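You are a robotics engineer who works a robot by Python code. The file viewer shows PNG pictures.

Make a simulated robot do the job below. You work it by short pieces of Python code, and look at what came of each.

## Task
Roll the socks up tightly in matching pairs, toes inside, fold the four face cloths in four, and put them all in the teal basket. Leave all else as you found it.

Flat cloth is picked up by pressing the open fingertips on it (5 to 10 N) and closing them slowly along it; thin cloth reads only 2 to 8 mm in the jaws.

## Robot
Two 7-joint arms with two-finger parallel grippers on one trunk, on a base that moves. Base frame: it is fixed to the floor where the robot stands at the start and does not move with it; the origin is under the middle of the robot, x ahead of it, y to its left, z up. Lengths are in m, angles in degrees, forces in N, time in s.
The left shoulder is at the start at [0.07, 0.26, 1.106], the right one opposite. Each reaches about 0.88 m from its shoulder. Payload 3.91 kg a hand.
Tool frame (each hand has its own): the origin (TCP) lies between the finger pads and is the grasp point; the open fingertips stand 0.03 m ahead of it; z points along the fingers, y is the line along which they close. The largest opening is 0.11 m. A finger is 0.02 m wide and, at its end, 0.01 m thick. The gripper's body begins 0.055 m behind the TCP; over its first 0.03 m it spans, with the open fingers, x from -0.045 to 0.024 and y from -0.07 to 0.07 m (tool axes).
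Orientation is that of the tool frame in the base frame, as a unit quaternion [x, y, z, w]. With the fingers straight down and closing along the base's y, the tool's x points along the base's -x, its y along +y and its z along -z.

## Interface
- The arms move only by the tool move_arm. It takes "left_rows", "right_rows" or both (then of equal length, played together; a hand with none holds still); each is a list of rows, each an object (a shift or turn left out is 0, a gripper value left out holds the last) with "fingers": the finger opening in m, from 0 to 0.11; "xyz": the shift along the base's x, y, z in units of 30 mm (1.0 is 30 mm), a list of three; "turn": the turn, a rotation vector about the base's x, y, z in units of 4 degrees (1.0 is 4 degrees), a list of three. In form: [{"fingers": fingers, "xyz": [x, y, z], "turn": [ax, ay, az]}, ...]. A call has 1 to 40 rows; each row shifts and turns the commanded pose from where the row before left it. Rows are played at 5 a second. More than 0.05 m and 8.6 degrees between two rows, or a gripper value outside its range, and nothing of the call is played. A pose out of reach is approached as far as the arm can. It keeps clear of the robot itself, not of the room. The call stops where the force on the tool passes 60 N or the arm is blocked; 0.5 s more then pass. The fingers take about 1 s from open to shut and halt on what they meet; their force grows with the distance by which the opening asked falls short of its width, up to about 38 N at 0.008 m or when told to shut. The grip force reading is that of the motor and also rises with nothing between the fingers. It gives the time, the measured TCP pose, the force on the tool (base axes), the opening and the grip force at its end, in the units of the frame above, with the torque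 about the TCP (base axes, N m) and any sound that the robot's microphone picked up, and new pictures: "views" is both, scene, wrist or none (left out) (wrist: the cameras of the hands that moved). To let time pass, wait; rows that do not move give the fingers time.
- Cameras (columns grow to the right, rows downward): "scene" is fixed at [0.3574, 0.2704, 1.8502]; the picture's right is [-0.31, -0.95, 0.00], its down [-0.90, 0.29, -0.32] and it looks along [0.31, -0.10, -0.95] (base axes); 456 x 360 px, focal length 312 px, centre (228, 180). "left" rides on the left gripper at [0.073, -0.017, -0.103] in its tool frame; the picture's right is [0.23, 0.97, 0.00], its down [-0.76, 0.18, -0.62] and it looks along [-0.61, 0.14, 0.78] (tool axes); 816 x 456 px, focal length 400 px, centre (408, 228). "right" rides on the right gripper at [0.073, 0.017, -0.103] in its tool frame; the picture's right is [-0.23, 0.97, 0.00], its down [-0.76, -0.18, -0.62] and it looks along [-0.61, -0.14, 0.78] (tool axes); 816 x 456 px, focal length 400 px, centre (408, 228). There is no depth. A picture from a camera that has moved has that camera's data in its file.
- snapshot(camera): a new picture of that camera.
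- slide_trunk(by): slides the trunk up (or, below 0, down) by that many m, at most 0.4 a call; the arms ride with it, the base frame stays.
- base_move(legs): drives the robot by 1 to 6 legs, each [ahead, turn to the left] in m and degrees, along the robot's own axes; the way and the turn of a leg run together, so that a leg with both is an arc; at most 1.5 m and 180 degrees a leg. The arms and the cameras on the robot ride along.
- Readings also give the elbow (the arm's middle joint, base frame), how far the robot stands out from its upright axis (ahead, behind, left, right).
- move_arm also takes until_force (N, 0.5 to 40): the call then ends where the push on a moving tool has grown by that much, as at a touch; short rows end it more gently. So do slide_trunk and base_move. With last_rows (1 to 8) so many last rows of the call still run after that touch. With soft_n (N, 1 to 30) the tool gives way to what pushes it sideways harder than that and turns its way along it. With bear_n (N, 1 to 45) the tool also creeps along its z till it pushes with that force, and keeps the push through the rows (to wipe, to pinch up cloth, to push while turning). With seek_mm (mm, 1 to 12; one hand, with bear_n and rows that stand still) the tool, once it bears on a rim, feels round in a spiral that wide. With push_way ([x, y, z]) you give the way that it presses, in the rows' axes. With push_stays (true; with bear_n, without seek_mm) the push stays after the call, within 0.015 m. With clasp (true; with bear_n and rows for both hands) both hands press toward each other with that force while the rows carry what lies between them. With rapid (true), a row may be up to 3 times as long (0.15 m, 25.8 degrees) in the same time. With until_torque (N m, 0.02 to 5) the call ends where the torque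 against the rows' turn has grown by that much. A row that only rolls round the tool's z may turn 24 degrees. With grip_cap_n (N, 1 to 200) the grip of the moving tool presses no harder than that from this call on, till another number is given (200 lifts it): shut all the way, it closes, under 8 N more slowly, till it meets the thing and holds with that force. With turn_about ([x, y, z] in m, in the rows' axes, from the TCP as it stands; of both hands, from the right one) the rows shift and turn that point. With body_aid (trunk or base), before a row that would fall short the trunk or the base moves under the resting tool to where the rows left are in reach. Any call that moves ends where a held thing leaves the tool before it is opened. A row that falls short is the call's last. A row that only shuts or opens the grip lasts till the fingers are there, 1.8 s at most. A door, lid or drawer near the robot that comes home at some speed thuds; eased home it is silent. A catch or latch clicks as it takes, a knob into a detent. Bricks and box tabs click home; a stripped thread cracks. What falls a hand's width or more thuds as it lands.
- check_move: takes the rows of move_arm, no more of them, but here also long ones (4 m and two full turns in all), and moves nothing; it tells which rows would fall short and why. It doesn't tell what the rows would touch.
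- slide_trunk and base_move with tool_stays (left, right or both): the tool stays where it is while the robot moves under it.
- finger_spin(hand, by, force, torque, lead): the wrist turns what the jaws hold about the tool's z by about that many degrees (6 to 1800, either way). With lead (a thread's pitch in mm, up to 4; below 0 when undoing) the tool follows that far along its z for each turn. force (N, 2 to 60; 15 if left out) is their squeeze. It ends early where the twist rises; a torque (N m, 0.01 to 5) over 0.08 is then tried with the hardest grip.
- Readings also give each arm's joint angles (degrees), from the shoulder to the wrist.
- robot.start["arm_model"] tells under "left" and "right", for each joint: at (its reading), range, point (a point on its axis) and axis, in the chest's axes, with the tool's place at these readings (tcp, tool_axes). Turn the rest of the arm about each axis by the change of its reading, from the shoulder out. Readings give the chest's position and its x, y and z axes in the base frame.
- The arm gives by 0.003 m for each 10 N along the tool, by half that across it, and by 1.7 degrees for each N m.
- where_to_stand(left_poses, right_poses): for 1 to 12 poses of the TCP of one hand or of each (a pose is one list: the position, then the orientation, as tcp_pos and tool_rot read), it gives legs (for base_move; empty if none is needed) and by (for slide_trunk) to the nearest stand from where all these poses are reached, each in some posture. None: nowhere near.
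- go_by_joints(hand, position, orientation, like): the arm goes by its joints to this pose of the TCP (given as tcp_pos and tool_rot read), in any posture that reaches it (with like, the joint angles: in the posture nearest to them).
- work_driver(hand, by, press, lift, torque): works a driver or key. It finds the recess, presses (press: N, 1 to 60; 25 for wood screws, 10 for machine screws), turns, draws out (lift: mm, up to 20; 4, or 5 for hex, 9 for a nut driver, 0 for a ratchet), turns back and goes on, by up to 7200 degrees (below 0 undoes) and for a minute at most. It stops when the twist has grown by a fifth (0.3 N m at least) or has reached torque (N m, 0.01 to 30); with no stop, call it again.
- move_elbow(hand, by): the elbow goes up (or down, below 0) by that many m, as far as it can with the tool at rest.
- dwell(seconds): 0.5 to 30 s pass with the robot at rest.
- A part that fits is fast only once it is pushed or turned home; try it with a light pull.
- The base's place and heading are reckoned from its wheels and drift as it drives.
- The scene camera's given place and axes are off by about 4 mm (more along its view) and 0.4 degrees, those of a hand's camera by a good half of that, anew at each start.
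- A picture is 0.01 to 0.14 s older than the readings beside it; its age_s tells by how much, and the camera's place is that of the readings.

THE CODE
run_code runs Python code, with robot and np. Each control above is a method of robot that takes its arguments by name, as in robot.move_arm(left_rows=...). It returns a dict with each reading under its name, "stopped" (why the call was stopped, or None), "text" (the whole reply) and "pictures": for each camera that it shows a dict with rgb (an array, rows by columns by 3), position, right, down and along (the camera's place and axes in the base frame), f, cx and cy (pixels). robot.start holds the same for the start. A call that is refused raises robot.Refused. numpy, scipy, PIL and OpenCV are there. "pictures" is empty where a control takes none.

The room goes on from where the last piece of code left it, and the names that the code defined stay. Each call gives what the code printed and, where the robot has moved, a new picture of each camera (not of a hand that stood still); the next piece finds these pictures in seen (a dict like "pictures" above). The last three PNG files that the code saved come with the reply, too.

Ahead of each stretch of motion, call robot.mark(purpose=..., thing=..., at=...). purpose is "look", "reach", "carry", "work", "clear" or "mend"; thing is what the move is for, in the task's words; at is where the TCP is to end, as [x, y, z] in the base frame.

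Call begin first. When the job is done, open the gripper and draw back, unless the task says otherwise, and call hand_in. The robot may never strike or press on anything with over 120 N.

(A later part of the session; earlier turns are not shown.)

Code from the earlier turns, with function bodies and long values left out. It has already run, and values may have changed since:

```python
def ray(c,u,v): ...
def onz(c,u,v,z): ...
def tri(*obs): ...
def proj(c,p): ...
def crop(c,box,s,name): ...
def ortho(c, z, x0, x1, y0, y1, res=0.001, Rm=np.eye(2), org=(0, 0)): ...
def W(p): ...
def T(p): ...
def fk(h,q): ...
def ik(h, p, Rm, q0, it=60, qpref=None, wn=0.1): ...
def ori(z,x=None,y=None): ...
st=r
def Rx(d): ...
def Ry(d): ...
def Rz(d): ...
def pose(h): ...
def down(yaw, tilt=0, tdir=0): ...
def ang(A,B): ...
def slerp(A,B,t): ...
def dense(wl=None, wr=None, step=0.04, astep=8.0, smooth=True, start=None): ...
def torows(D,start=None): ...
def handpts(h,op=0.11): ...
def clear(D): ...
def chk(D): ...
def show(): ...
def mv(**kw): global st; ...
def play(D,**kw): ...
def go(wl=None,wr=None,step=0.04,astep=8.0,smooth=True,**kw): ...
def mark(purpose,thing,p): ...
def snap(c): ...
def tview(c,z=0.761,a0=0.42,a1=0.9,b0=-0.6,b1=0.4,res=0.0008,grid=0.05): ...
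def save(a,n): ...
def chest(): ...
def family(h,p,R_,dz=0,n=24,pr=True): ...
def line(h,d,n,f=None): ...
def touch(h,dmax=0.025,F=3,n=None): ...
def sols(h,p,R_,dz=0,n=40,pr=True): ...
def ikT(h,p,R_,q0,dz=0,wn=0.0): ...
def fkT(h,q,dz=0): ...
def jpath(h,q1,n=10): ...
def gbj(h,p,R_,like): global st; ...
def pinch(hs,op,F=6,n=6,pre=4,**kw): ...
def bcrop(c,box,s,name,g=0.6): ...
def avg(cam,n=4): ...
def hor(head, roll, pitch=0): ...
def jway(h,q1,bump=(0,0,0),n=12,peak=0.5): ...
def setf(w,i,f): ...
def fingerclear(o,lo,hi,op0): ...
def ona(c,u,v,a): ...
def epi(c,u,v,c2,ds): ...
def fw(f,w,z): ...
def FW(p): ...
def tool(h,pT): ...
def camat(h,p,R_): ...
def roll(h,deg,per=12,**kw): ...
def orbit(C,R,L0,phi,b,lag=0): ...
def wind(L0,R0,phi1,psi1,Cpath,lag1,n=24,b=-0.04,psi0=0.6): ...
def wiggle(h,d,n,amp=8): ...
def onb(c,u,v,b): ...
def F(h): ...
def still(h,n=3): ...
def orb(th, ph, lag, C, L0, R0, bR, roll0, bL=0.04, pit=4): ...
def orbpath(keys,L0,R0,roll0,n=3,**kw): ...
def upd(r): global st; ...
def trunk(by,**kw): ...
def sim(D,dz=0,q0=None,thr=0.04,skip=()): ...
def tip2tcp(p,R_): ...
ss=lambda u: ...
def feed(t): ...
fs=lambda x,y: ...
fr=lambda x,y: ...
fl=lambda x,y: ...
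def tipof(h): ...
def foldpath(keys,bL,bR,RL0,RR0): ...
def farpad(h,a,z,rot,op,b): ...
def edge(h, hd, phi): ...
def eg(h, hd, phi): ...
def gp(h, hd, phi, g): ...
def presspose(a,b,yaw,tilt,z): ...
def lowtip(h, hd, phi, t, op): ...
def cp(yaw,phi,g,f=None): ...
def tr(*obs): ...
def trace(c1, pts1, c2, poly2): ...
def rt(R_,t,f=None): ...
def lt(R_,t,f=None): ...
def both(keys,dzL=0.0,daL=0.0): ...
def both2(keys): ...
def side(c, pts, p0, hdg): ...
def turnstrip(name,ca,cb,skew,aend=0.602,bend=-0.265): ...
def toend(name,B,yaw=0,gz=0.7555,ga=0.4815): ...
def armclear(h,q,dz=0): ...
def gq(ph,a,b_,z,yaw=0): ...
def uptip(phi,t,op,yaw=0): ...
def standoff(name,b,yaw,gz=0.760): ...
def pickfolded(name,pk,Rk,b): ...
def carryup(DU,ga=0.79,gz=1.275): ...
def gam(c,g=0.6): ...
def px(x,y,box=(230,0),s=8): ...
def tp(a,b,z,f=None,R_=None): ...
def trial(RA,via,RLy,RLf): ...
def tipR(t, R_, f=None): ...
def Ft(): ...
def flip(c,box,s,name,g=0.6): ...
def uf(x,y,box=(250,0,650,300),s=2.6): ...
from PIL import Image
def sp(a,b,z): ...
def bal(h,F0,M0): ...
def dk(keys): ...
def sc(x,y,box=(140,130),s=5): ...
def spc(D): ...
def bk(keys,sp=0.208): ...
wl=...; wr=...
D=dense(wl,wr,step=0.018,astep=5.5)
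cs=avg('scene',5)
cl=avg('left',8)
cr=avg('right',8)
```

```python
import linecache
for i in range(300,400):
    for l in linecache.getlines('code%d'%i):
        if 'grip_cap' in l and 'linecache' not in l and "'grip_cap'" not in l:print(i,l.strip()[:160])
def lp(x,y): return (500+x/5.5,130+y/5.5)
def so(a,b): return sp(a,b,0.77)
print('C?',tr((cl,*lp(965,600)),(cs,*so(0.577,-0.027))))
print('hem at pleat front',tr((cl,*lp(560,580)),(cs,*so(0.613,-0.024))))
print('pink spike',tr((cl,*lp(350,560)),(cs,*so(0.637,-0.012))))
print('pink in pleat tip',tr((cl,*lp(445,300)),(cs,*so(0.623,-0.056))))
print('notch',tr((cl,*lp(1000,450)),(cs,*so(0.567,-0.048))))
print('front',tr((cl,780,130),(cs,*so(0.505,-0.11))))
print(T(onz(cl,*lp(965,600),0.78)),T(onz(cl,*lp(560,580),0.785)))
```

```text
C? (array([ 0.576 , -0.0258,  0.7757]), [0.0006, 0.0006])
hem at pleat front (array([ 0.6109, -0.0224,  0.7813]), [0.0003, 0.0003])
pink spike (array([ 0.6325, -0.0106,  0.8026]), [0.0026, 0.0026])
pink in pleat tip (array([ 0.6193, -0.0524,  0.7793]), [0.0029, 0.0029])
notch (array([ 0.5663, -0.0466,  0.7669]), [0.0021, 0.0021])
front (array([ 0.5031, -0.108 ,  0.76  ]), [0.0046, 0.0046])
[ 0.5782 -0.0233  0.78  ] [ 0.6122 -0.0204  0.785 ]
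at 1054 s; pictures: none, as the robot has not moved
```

```python
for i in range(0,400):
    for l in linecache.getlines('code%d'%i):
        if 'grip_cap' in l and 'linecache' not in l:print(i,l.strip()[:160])
Rs=down(-90,27,-90);ps=np.array([0.622,-0.034,0.785])
w0=[lt(Ry(-30)@down(-90,62,-90),(0.722,-0.018,0.80))]
w1=[lt(Ry(-30)@down(-90,62,-90),(0.715,0.015,0.825),0.03),lt(Ry(-12)@down(-90,48,-90),(0.655,0.0,0.84),0.032),lt(Rs,ps+[0,0.004,0.03],0.032)]
D=dense(w0+w1,None,step=0.02);chk(D);sim(D)
D=dense(w0+w1+[lt(Rs,ps-[0,0,0.02])],None,step=0.02);chk(D);sim(D)
```

```text
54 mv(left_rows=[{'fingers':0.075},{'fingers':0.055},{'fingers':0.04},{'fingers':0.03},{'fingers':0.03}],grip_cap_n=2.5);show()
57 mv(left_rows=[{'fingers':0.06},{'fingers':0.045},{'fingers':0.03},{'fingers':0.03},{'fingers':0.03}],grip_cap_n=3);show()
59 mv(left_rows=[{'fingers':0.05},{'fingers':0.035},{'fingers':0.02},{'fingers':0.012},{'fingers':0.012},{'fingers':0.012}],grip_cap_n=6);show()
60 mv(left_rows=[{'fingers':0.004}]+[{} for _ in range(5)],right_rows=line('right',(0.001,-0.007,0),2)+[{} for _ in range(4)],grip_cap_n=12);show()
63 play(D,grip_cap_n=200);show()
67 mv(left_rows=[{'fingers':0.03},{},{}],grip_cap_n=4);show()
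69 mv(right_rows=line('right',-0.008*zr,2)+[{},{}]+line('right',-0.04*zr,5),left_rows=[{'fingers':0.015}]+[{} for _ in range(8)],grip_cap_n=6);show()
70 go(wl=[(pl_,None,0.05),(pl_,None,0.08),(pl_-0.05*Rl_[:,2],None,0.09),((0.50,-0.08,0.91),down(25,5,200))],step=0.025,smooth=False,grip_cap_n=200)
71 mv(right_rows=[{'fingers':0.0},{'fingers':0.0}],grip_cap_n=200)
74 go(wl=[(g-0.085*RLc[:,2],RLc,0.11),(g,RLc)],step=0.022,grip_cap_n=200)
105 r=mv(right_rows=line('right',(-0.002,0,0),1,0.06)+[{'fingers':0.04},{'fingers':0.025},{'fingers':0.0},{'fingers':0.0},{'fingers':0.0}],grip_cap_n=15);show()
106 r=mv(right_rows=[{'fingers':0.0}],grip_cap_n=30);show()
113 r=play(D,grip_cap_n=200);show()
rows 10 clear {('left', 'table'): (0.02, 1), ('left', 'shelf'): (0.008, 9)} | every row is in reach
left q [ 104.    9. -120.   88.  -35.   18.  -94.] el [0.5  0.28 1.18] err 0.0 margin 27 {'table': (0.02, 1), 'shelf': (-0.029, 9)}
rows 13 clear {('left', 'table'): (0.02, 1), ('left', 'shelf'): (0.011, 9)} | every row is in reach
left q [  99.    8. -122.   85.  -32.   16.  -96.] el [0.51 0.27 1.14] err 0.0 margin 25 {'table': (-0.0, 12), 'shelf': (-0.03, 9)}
at 1054 s; pictures: scene
```

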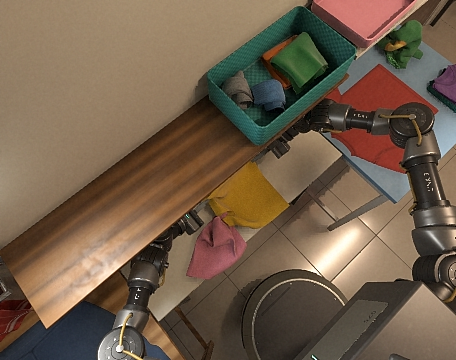

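```python
for tl in(46,52):
    Rs=down(-90,tl,-90)
    w0=[lt(Ry(-24)@down(-90,62,-90),(0.72,-0.018,0.803))]
    w1=[lt(Ry(-24)@down(-90,62,-90),(0.712,0.015,0.825),0.03),lt(Ry(-8)@down(-90,58,-90),(0.655,0.0,0.84),0.032),lt(Rs,ps+[0,0.002,0.03],0.032)]
    D=dense(w0+w1+[lt(Rs,ps-[0,0,0.015])],None,step=0.02);chk(D);sim(D)
```

```text
rows 12 clear {} | every row is in reach
left q [  91.   19. -118.   88.  -18.   16. -104.] el [0.5  0.35 1.09] err 0.0 margin 29 {'table': (0.007, 11), 'shelf': (0.003, 8)}
rows 11 clear {} | every row is in reach
left q [  88.   22. -117.   88.  -13.   18. -106.] el [0.49 0.36 1.07] err 0.0 margin 30 {'table': (0.008, 10), 'shelf': (0.018, 6)}
at 1054 s; pictures: scene
```

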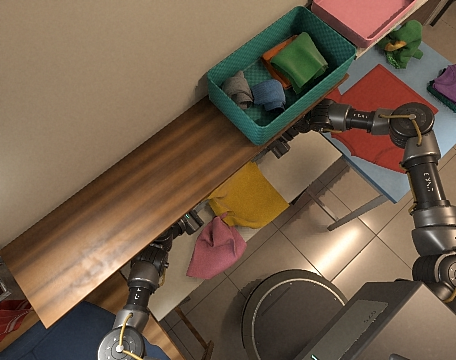

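```python
mark('clear','yellow face cloth',w0[0][0]);go(w0,None,step=0.015)
mv(left_rows=[{'fingers':0.03}])
mark('mend','yellow face cloth',tip2tcp(ps,Rs));go(w1,None,step=0.02);show()
cl=avg('left',3);bcrop(cl,(200,0,700,330),2.4,'l0.png',0.6)
flip(avg('right',2),(350,0,816,260),2.5,'r.png',0.55)
```

```text
> ["left joints allow a turn about the tool's z of: [60.0, -360.0]"]
  > ["left joints allow a turn about the tool's z of: [60.0, -360.0]"]
  > ["left joints allow a turn about the tool's z of: [80.0, -300.0]"]
left p [ 0.6222 -0.0148  0.8414] z [-0.   -0.78 -0.62] x [-0.   -0.62  0.78] op 0.0326 gf 0.1 F [-0.1 -1.5  0.3] q [92.1, 23.3, -114.7, 91.2, -16.3, 18.6, -103.3] el [0.49 0.37 1.1 ]
right p [ 0.6957 -0.2523  0.8414] z [ 0.17  0.79 -0.59] x [ 0.22 -0.62 -0.76] op 0.0024 gf 37.8 F [-0.2 -0.7 -0.1] q [92.0, 45.1, -116.4, 79.6, -17.6, 36.6, 46.8] el [ 0.42 -0.52  1.1 ]
t 1058.1 chest z 1.102 stopped None []
at 1058 s; pictures: scene, left, l0.png, r.png
```

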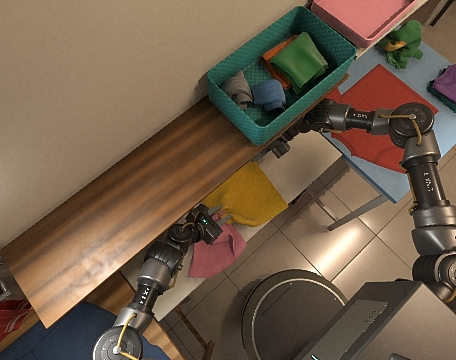

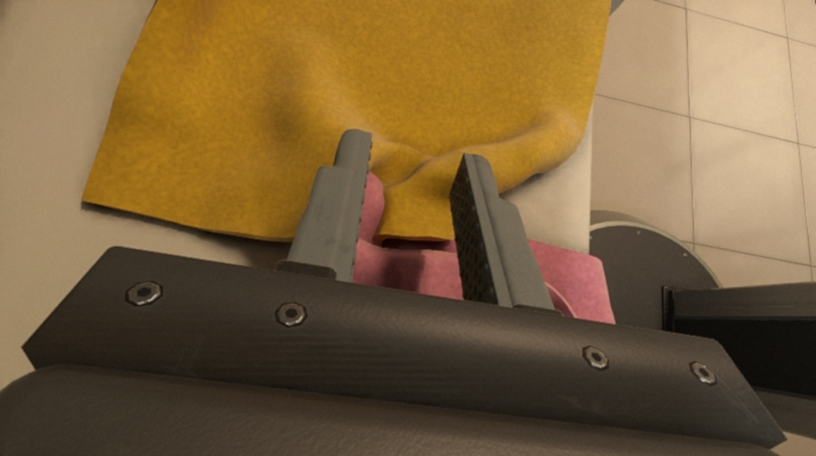

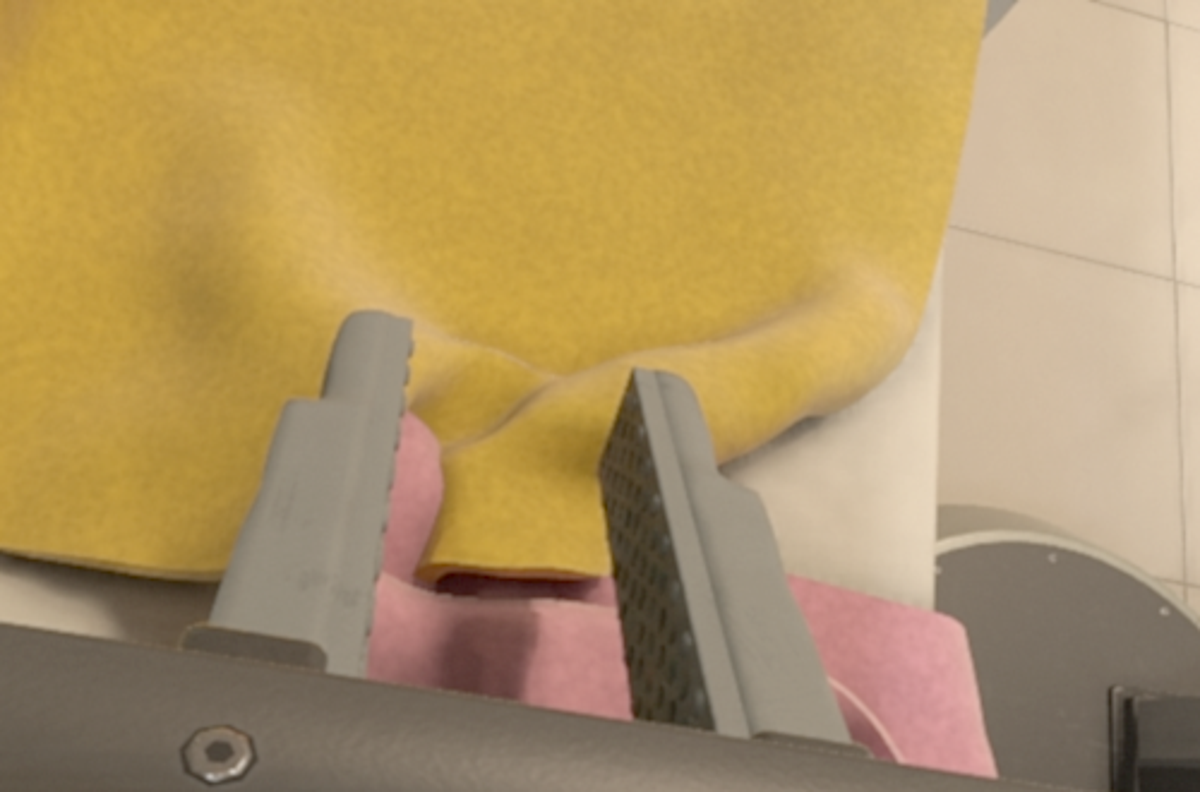

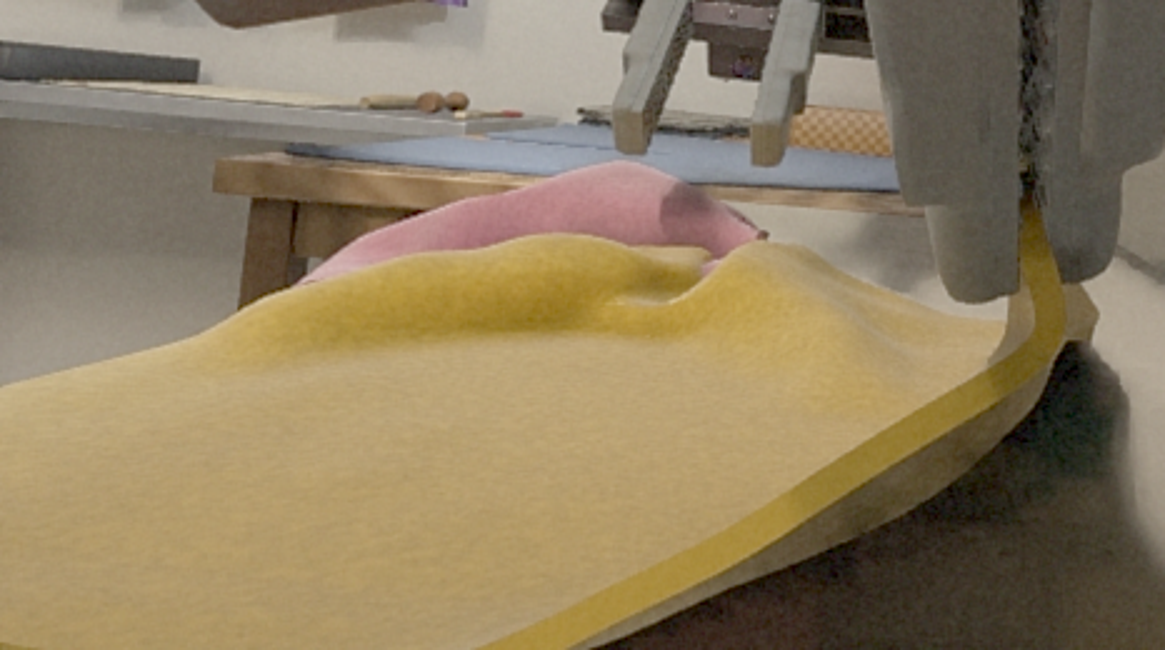

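```python
F0=np.array(st['left_wrist_force']);M0=np.array(st['left_moment'])
Image.fromarray(tview(gam(cl,0.7),0.778,0.48,0.76,-0.16,0.04,0.0003,0.02)).save('s.png')
mark('mend','yellow face cloth',tip2tcp(ps-[0,0,0.012],Rs))
mv(left_rows=line('left',(0,0,-0.018),2));mv(left_rows=line('left',(0,0,-0.034),11),until_force=8);print(tipof('left'));bal('left',F0,M0)
mv(left_rows=[{}]*4,bear_n=12,push_way=[0,0,-1]);print(tipof('left'));bal('left',F0,M0)
cl=avg('left',3);bcrop(cl,(200,0,700,330),2.4,'l0.png',0.6)
flip(avg('right',2),(350,0,816,260),2.5,'r.png',0.55)
```

```text
> ["left joints allow a turn about the tool's z of: [80.0, -310.0]"]
  > ["left joints allow a turn about the tool's z of: [80.0, -310.0]", "stopped in row 11 (left hand): the force on the tool changed by as much as was asked; the commanded pose now lies on the row's line, as far along as the tool got"]
[ 0.6224 -0.0323  0.7713]
F [-0.37  0.16  3.1 ] M [-0.117 -0.069  0.06 ] load offset along +y -0.0256
  > ["left joints allow a turn about the tool's z of: [80.0, -310.0]"]
[ 0.6225 -0.0325  0.7696]
F [-1.56  1.44 10.  ] M [-0.188 -0.082  0.03 ] load offset along +y -0.0122
at 1063 s; pictures: scene, left, s.png, l0.png, r.png
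```

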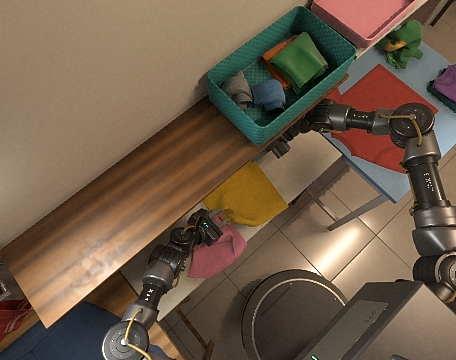

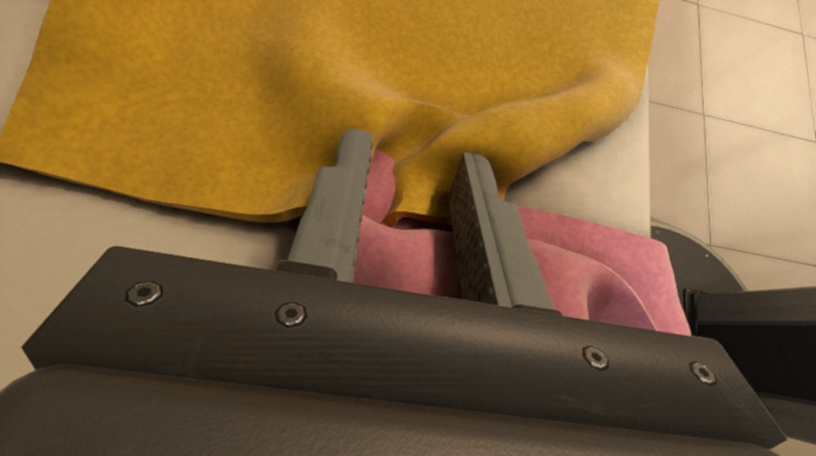

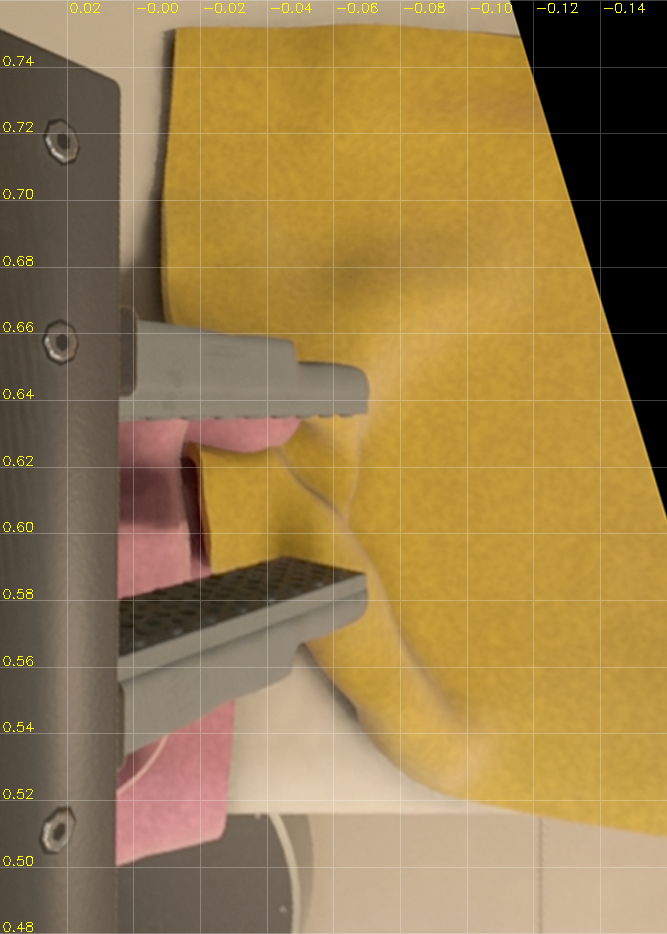

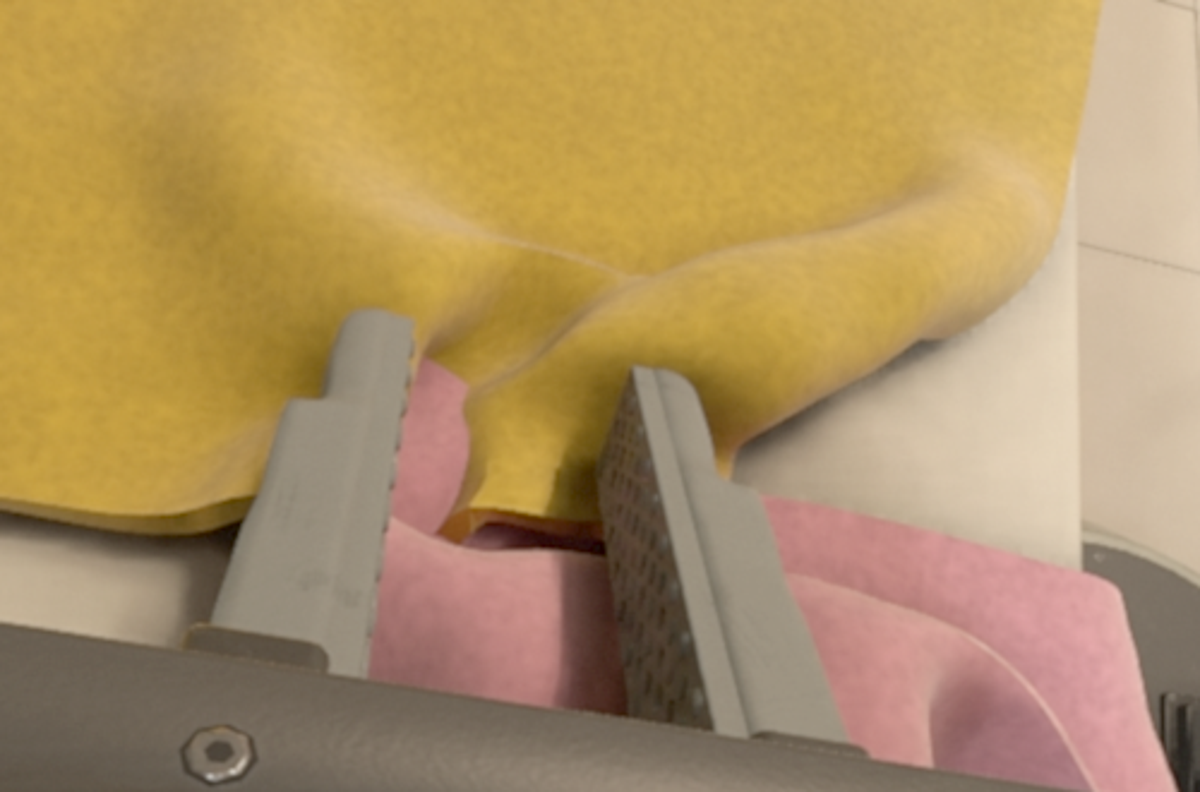

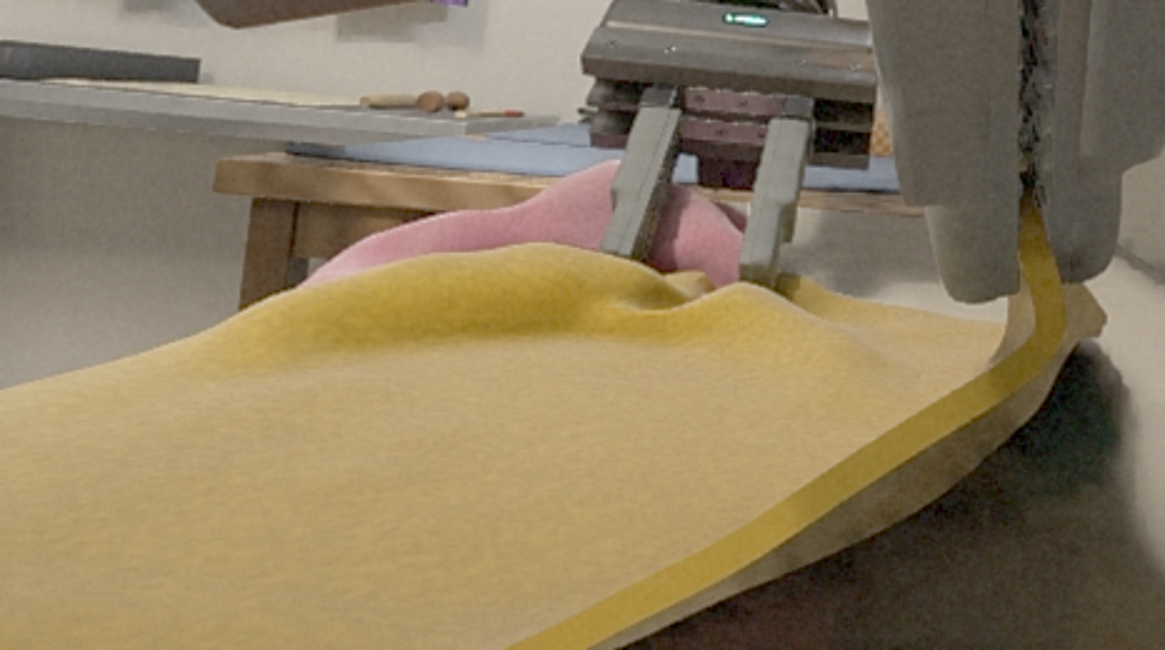

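```python
tv=[float(x) for x in W(np.array([0,-1.2/4,0]))]
mv(left_rows=[{'turn':tv},{},{},{}],bear_n=20,push_way=[0,0,-1]);print(tipof('left'),pose('left')[1][:,1]);bal('left',F0,M0)
mv(left_rows=[{'fingers':f} for f in(0.038,0.044,0.05,0.056,0.062)],bear_n=20,push_way=[0,0,-1]);print(tipof('left'),st['left_opening'],st['left_finger_force']);bal('left',F0,M0)
cl=avg('left',3);bcrop(cl,(200,0,700,330),2.4,'l0.png',0.6)
flip(avg('right',2),(350,0,816,260),2.5,'r.png',0.55)
```

```text
> ["left joints allow a turn about the tool's z of: [80.0, -320.0]"]
[ 0.6225 -0.0325  0.7684] [-0.9997  0.0043 -0.0238]
F [-2.18  2.25 18.2 ] M [-0.285 -0.029 -0.02 ] load offset along +y -0.0042
  > ["left joints allow a turn about the tool's z of: [80.0, -320.0]"]
[ 0.6254 -0.0324  0.7667] 0.0612 0.1
F [ 4.21  0.9  17.8 ] M [-0.38   0.481  0.09 ] load offset along +y 0.0335
at 1065 s; pictures: scene, left, l0.png, r.png
```

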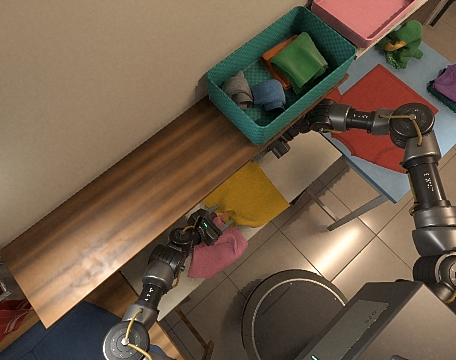

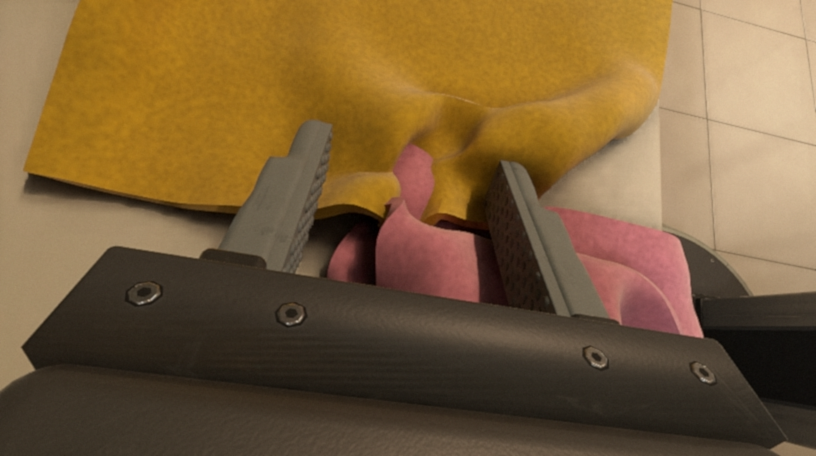

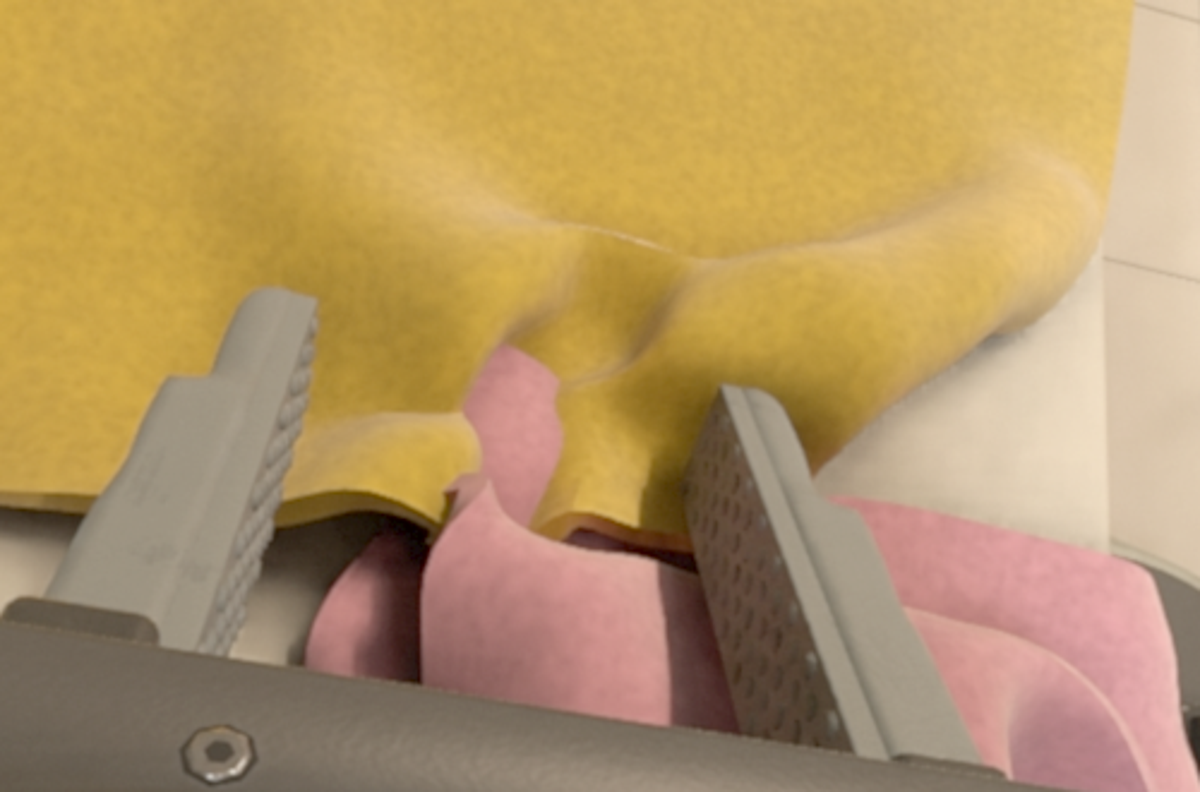

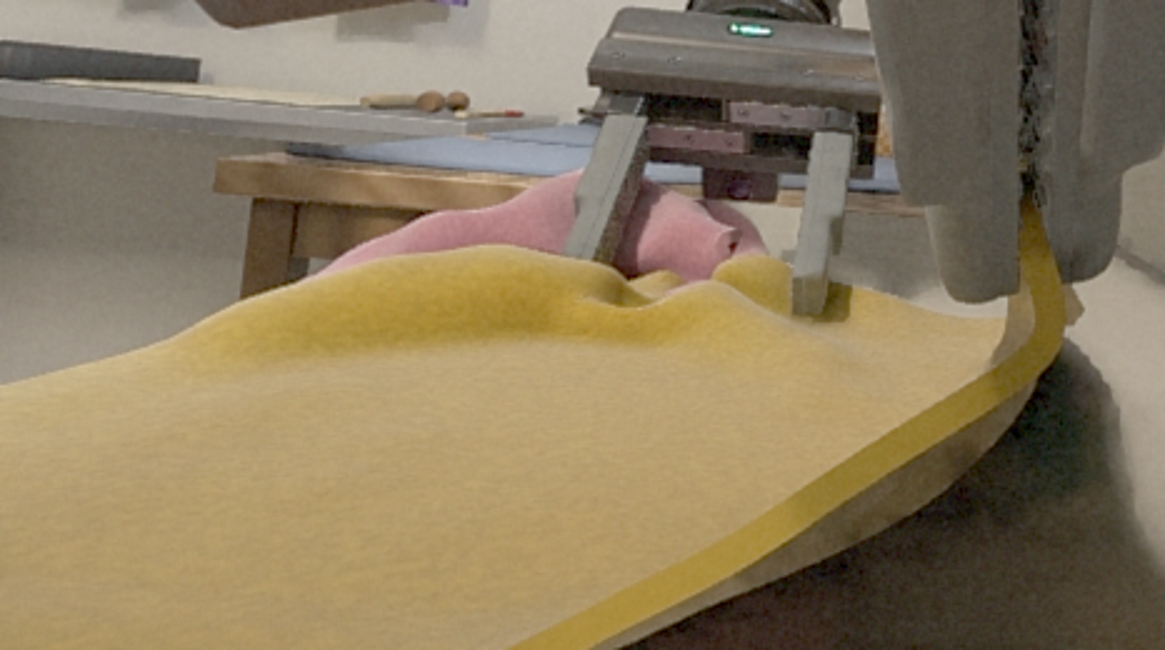

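```python
tv=[float(x) for x in W(np.array([0,1.9/4,0]))]
mv(left_rows=[{'turn':tv},{'turn':tv},{},{},{}],bear_n=22,push_way=[0,0,-1]);print(tipof('left'),pose('left')[1][:,1]);bal('left',F0,M0)
```

```text
> ["left joints allow a turn about the tool's z of: [80.0, -310.0]"]
[ 0.6238 -0.0326  0.7649] [-0.999  -0.0011  0.0439]
F [ 4.08  1.61 21.1 ] M [-0.406  0.296  0.06 ] load offset along +y 0.0179
at 1067 s; pictures: scene, left
```

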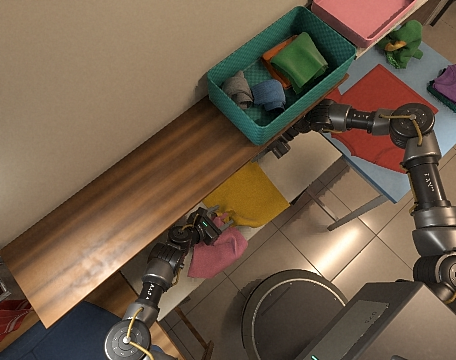

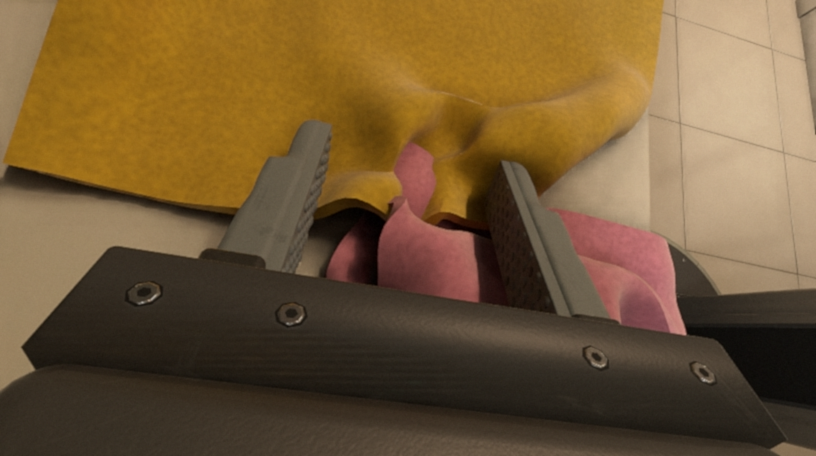

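```python
tv=[float(x) for x in W(np.array([0,1.1/4,0]))]
mv(left_rows=[{'turn':tv},{},{}],bear_n=24,push_way=[0,0,-1]);print(tipof('left'),pose('left')[1][:,1]);bal('left',F0,M0)
mv(left_rows=[{'fingers':f} for f in(0.066,0.071,0.076,0.081)],bear_n=24,push_way=[0,0,-1]);print(tipof('left'),st['left_opening'],st['left_finger_force']);bal('left',F0,M0)
cl=avg('left',3);bcrop(cl,(200,0,700,330),2.4,'l0.png',0.6)
flip(avg('right',2),(350,0,816,260),2.5,'r.png',0.55)
```

```text
> ["left joints allow a turn about the tool's z of: [80.0, -310.0]"]
[ 0.6236 -0.0326  0.7648] [-0.9986  0.0045  0.0536]
F [ 5.05  1.09 22.9 ] M [-0.421  0.008  0.1  ] load offset along +y 0.0046
  > ["left joints allow a turn about the tool's z of: [80.0, -310.0]"]
[ 0.6214 -0.0333  0.7648] 0.0789 0.0
F [-0.73  1.08 24.5 ] M [-0.406 -0.184  0.02 ] load offset along +y -0.0097
at 1069 s; pictures: scene, left, l0.png, r.png
```

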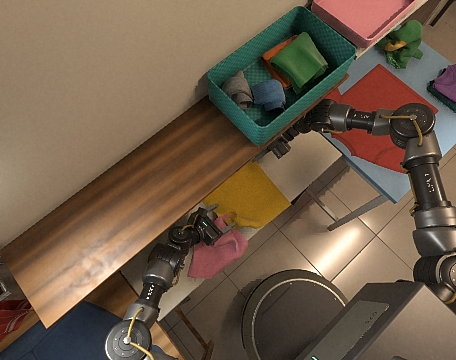

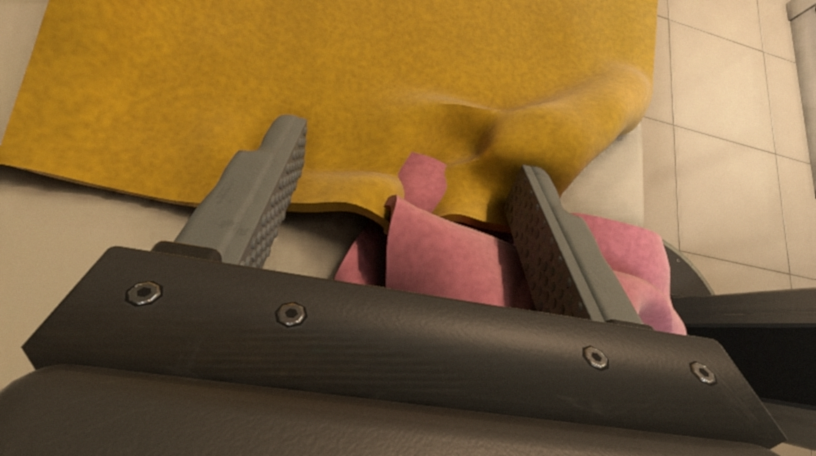

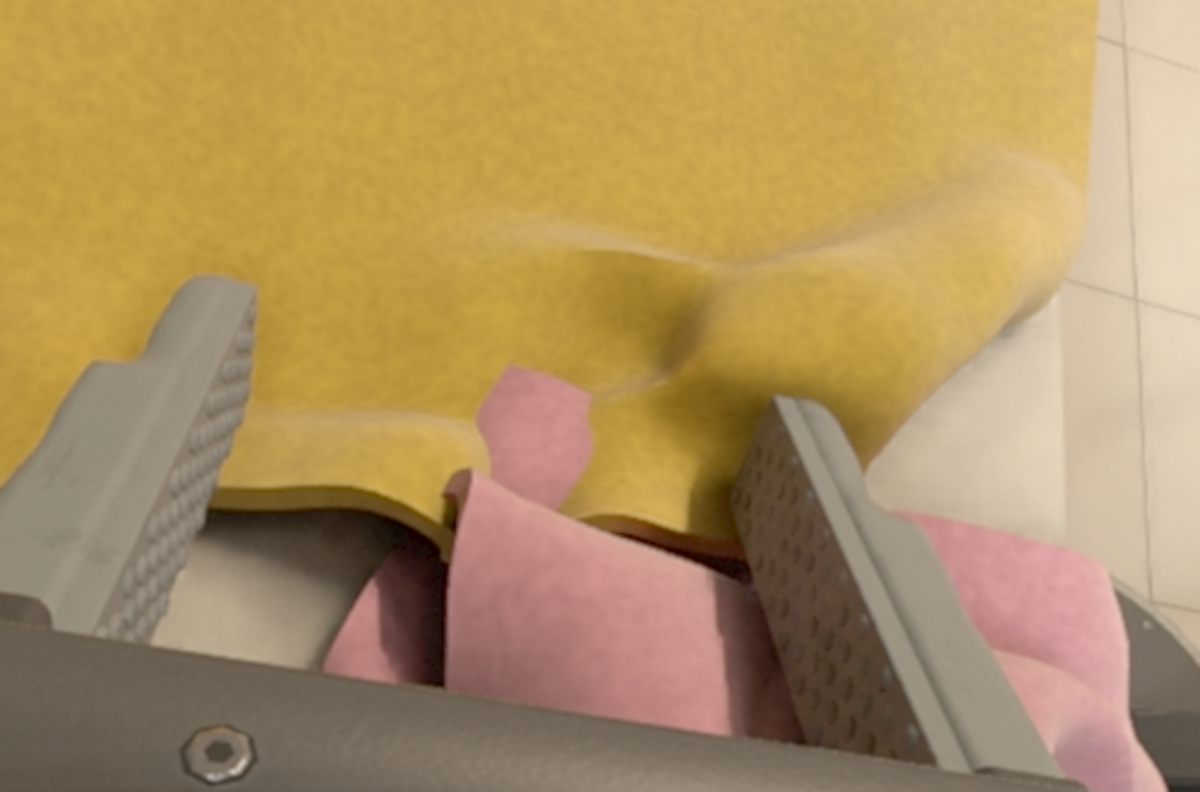

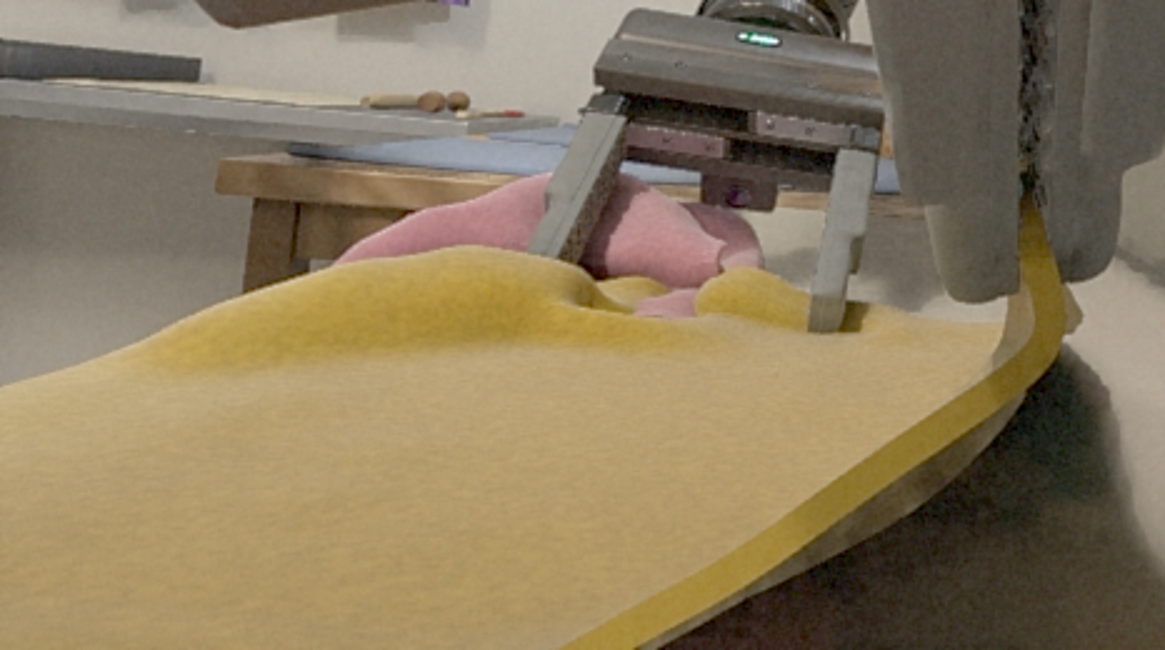

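```python
tv=[float(x) for x in W(np.array([0,-0.45/4,0]))]
mv(left_rows=[{'fingers':0.087,'turn':tv},{'fingers':0.093},{'fingers':0.099,'turn':tv}],bear_n=26,push_way=[0,0,-1]);print(tipof('left'),st['left_opening'],st['left_finger_force']);bal('left',F0,M0)
cl=avg('left',3);bcrop(cl,(200,0,700,330),2.4,'l0.png',0.6)
flip(avg('right',2),(350,0,816,260),2.5,'r.png',0.55)
```

```text
> ["left joints allow a turn about the tool's z of: [80.0, -320.0]"]
[ 0.6198 -0.0341  0.7645] 0.0966 0.0
F [-3.62  0.7  26.3 ] M [-0.548  0.27  -0.23 ] load offset along +y 0.0054
at 1070 s; pictures: scene, left, l0.png, r.png
```

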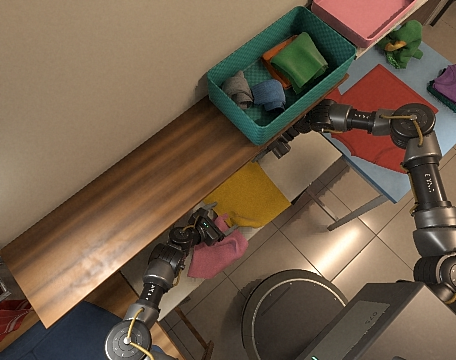

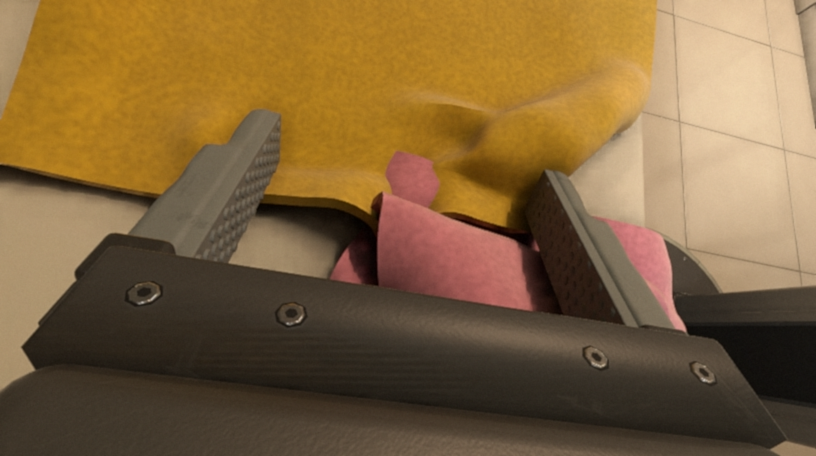

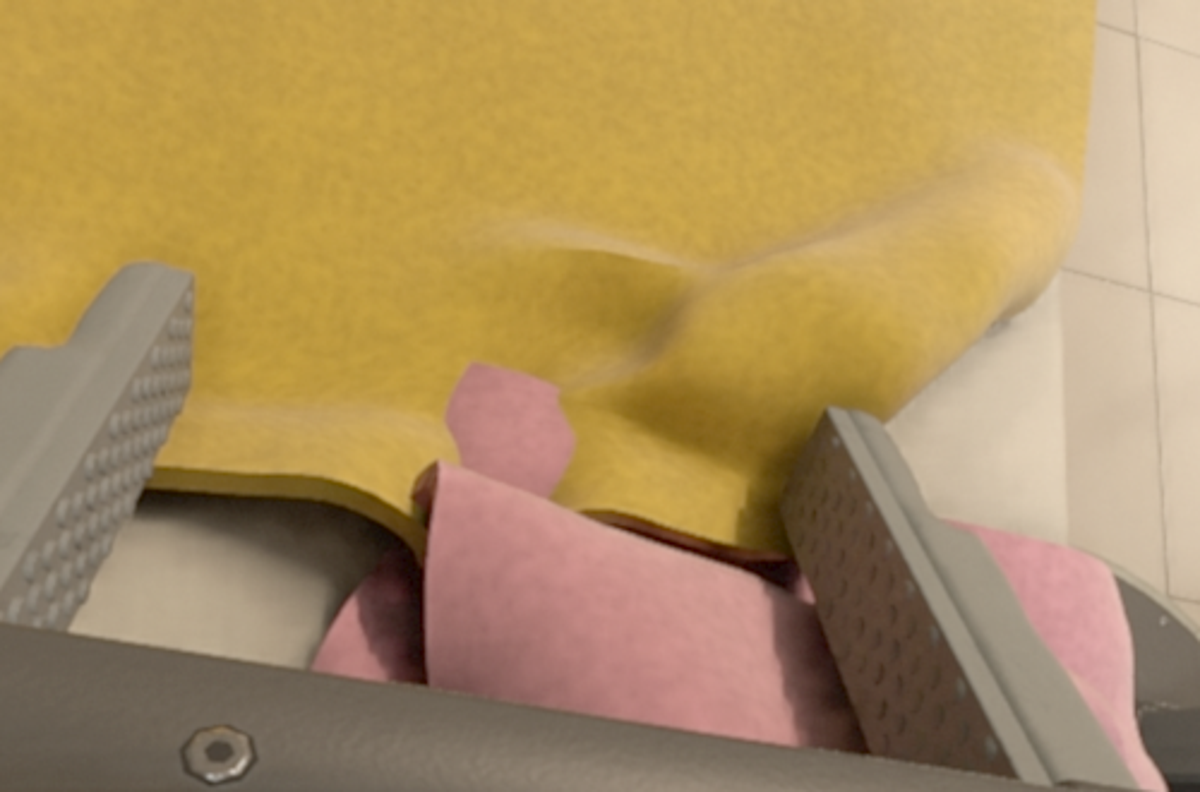

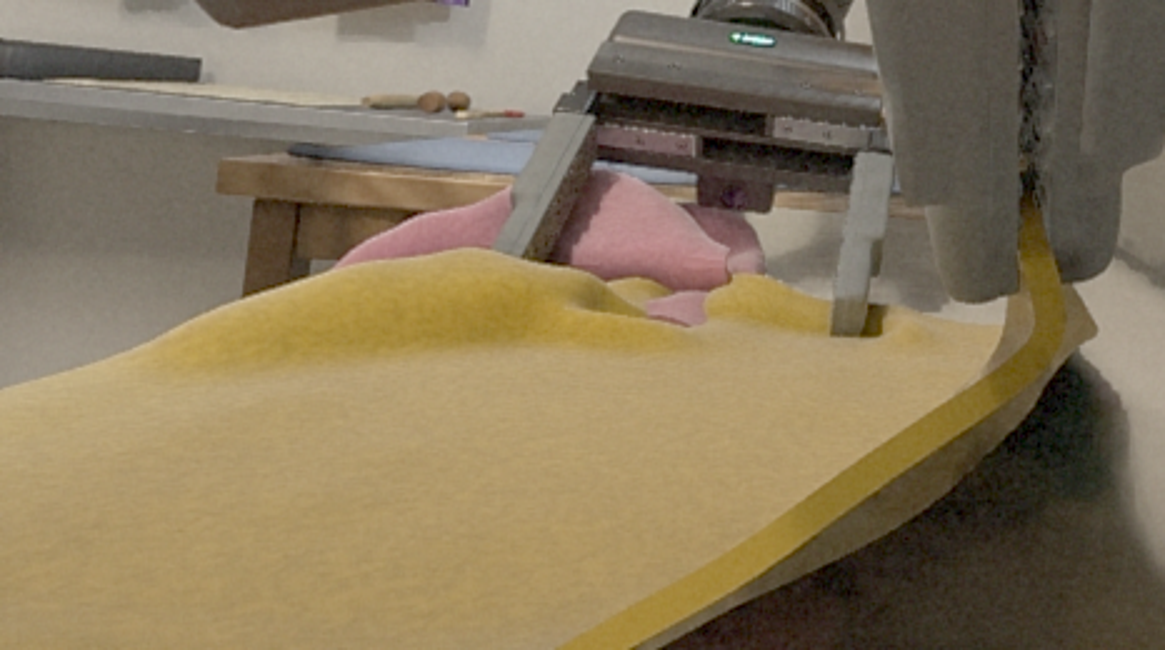

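```python
Rb=down(-48,48,-48);pB=np.array([0.742,-0.028,0.7635])
p,R_=pose('left')
w=[(p+[0,0.004,0.022],R_,0.09),lt(slerp(R_,Rb,0.5),(0.67,-0.02,0.815),0.03),lt(Rb,pB+[-0.018,0.012,0.035],0.03)]
D=dense(w,None,step=0.022);chk(D);sim(D)
D2=dense(w+[lt(Rb,pB)],None,step=0.022);sim(D2)
```

```text
rows 7 clear {} | every row is in reach
left q [  90.   19. -111.   88.  -23.  -15.  -75.] el [0.49 0.34 1.09] err 0.0 margin 31 {'table': (0.02, 0), 'shelf': (0.02, 4)}
left q [  86.   15. -112.   80.  -20.  -13.  -78.] el [0.5  0.32 1.06] err 0.0 margin 31 {'table': (0.001, 8), 'shelf': (0.02, 4)}
at 1070 s; pictures: scene
```

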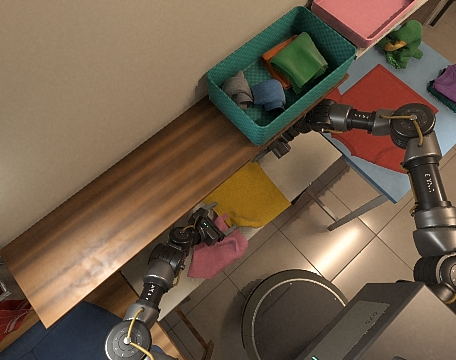

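```python
mark('reach','yellow face cloth',tip2tcp(pB,Rb));play(D);show()
cl=avg('left',3);bcrop(cl,(150,0,816,330),1.8,'l0.png',0.6)
Image.fromarray(tview(gam(cl,0.7),0.7645,0.56,0.82,-0.2,0.08,0.0003,0.02)).save('s.png')
```

```text
> ["left joints allow a turn about the tool's z of: [120.0, -320.0]"]
left p [ 0.7153 -0.0023  0.8143] z [ 0.48 -0.54 -0.69] x [ 0.47 -0.5   0.73] op 0.0306 gf 0.1 F [ 0.2 -0.1  0.2] q [89.0, 18.5, -111.4, 87.2, -23.6, -14.8, -74.7] el [0.5  0.34 1.09]
right p [ 0.6956 -0.2519  0.8419] z [ 0.17  0.78 -0.6 ] x [ 0.22 -0.62 -0.75] op 0.0024 gf 38.1 F [ 0. -1.  0.] q [91.9, 45.0, -116.5, 79.5, -17.5, 36.6, 46.7] el [ 0.42 -0.52  1.1 ]
t 1072.0 chest z 1.1035 stopped None []
at 1072 s; pictures: scene, left, l0.png, s.png
```

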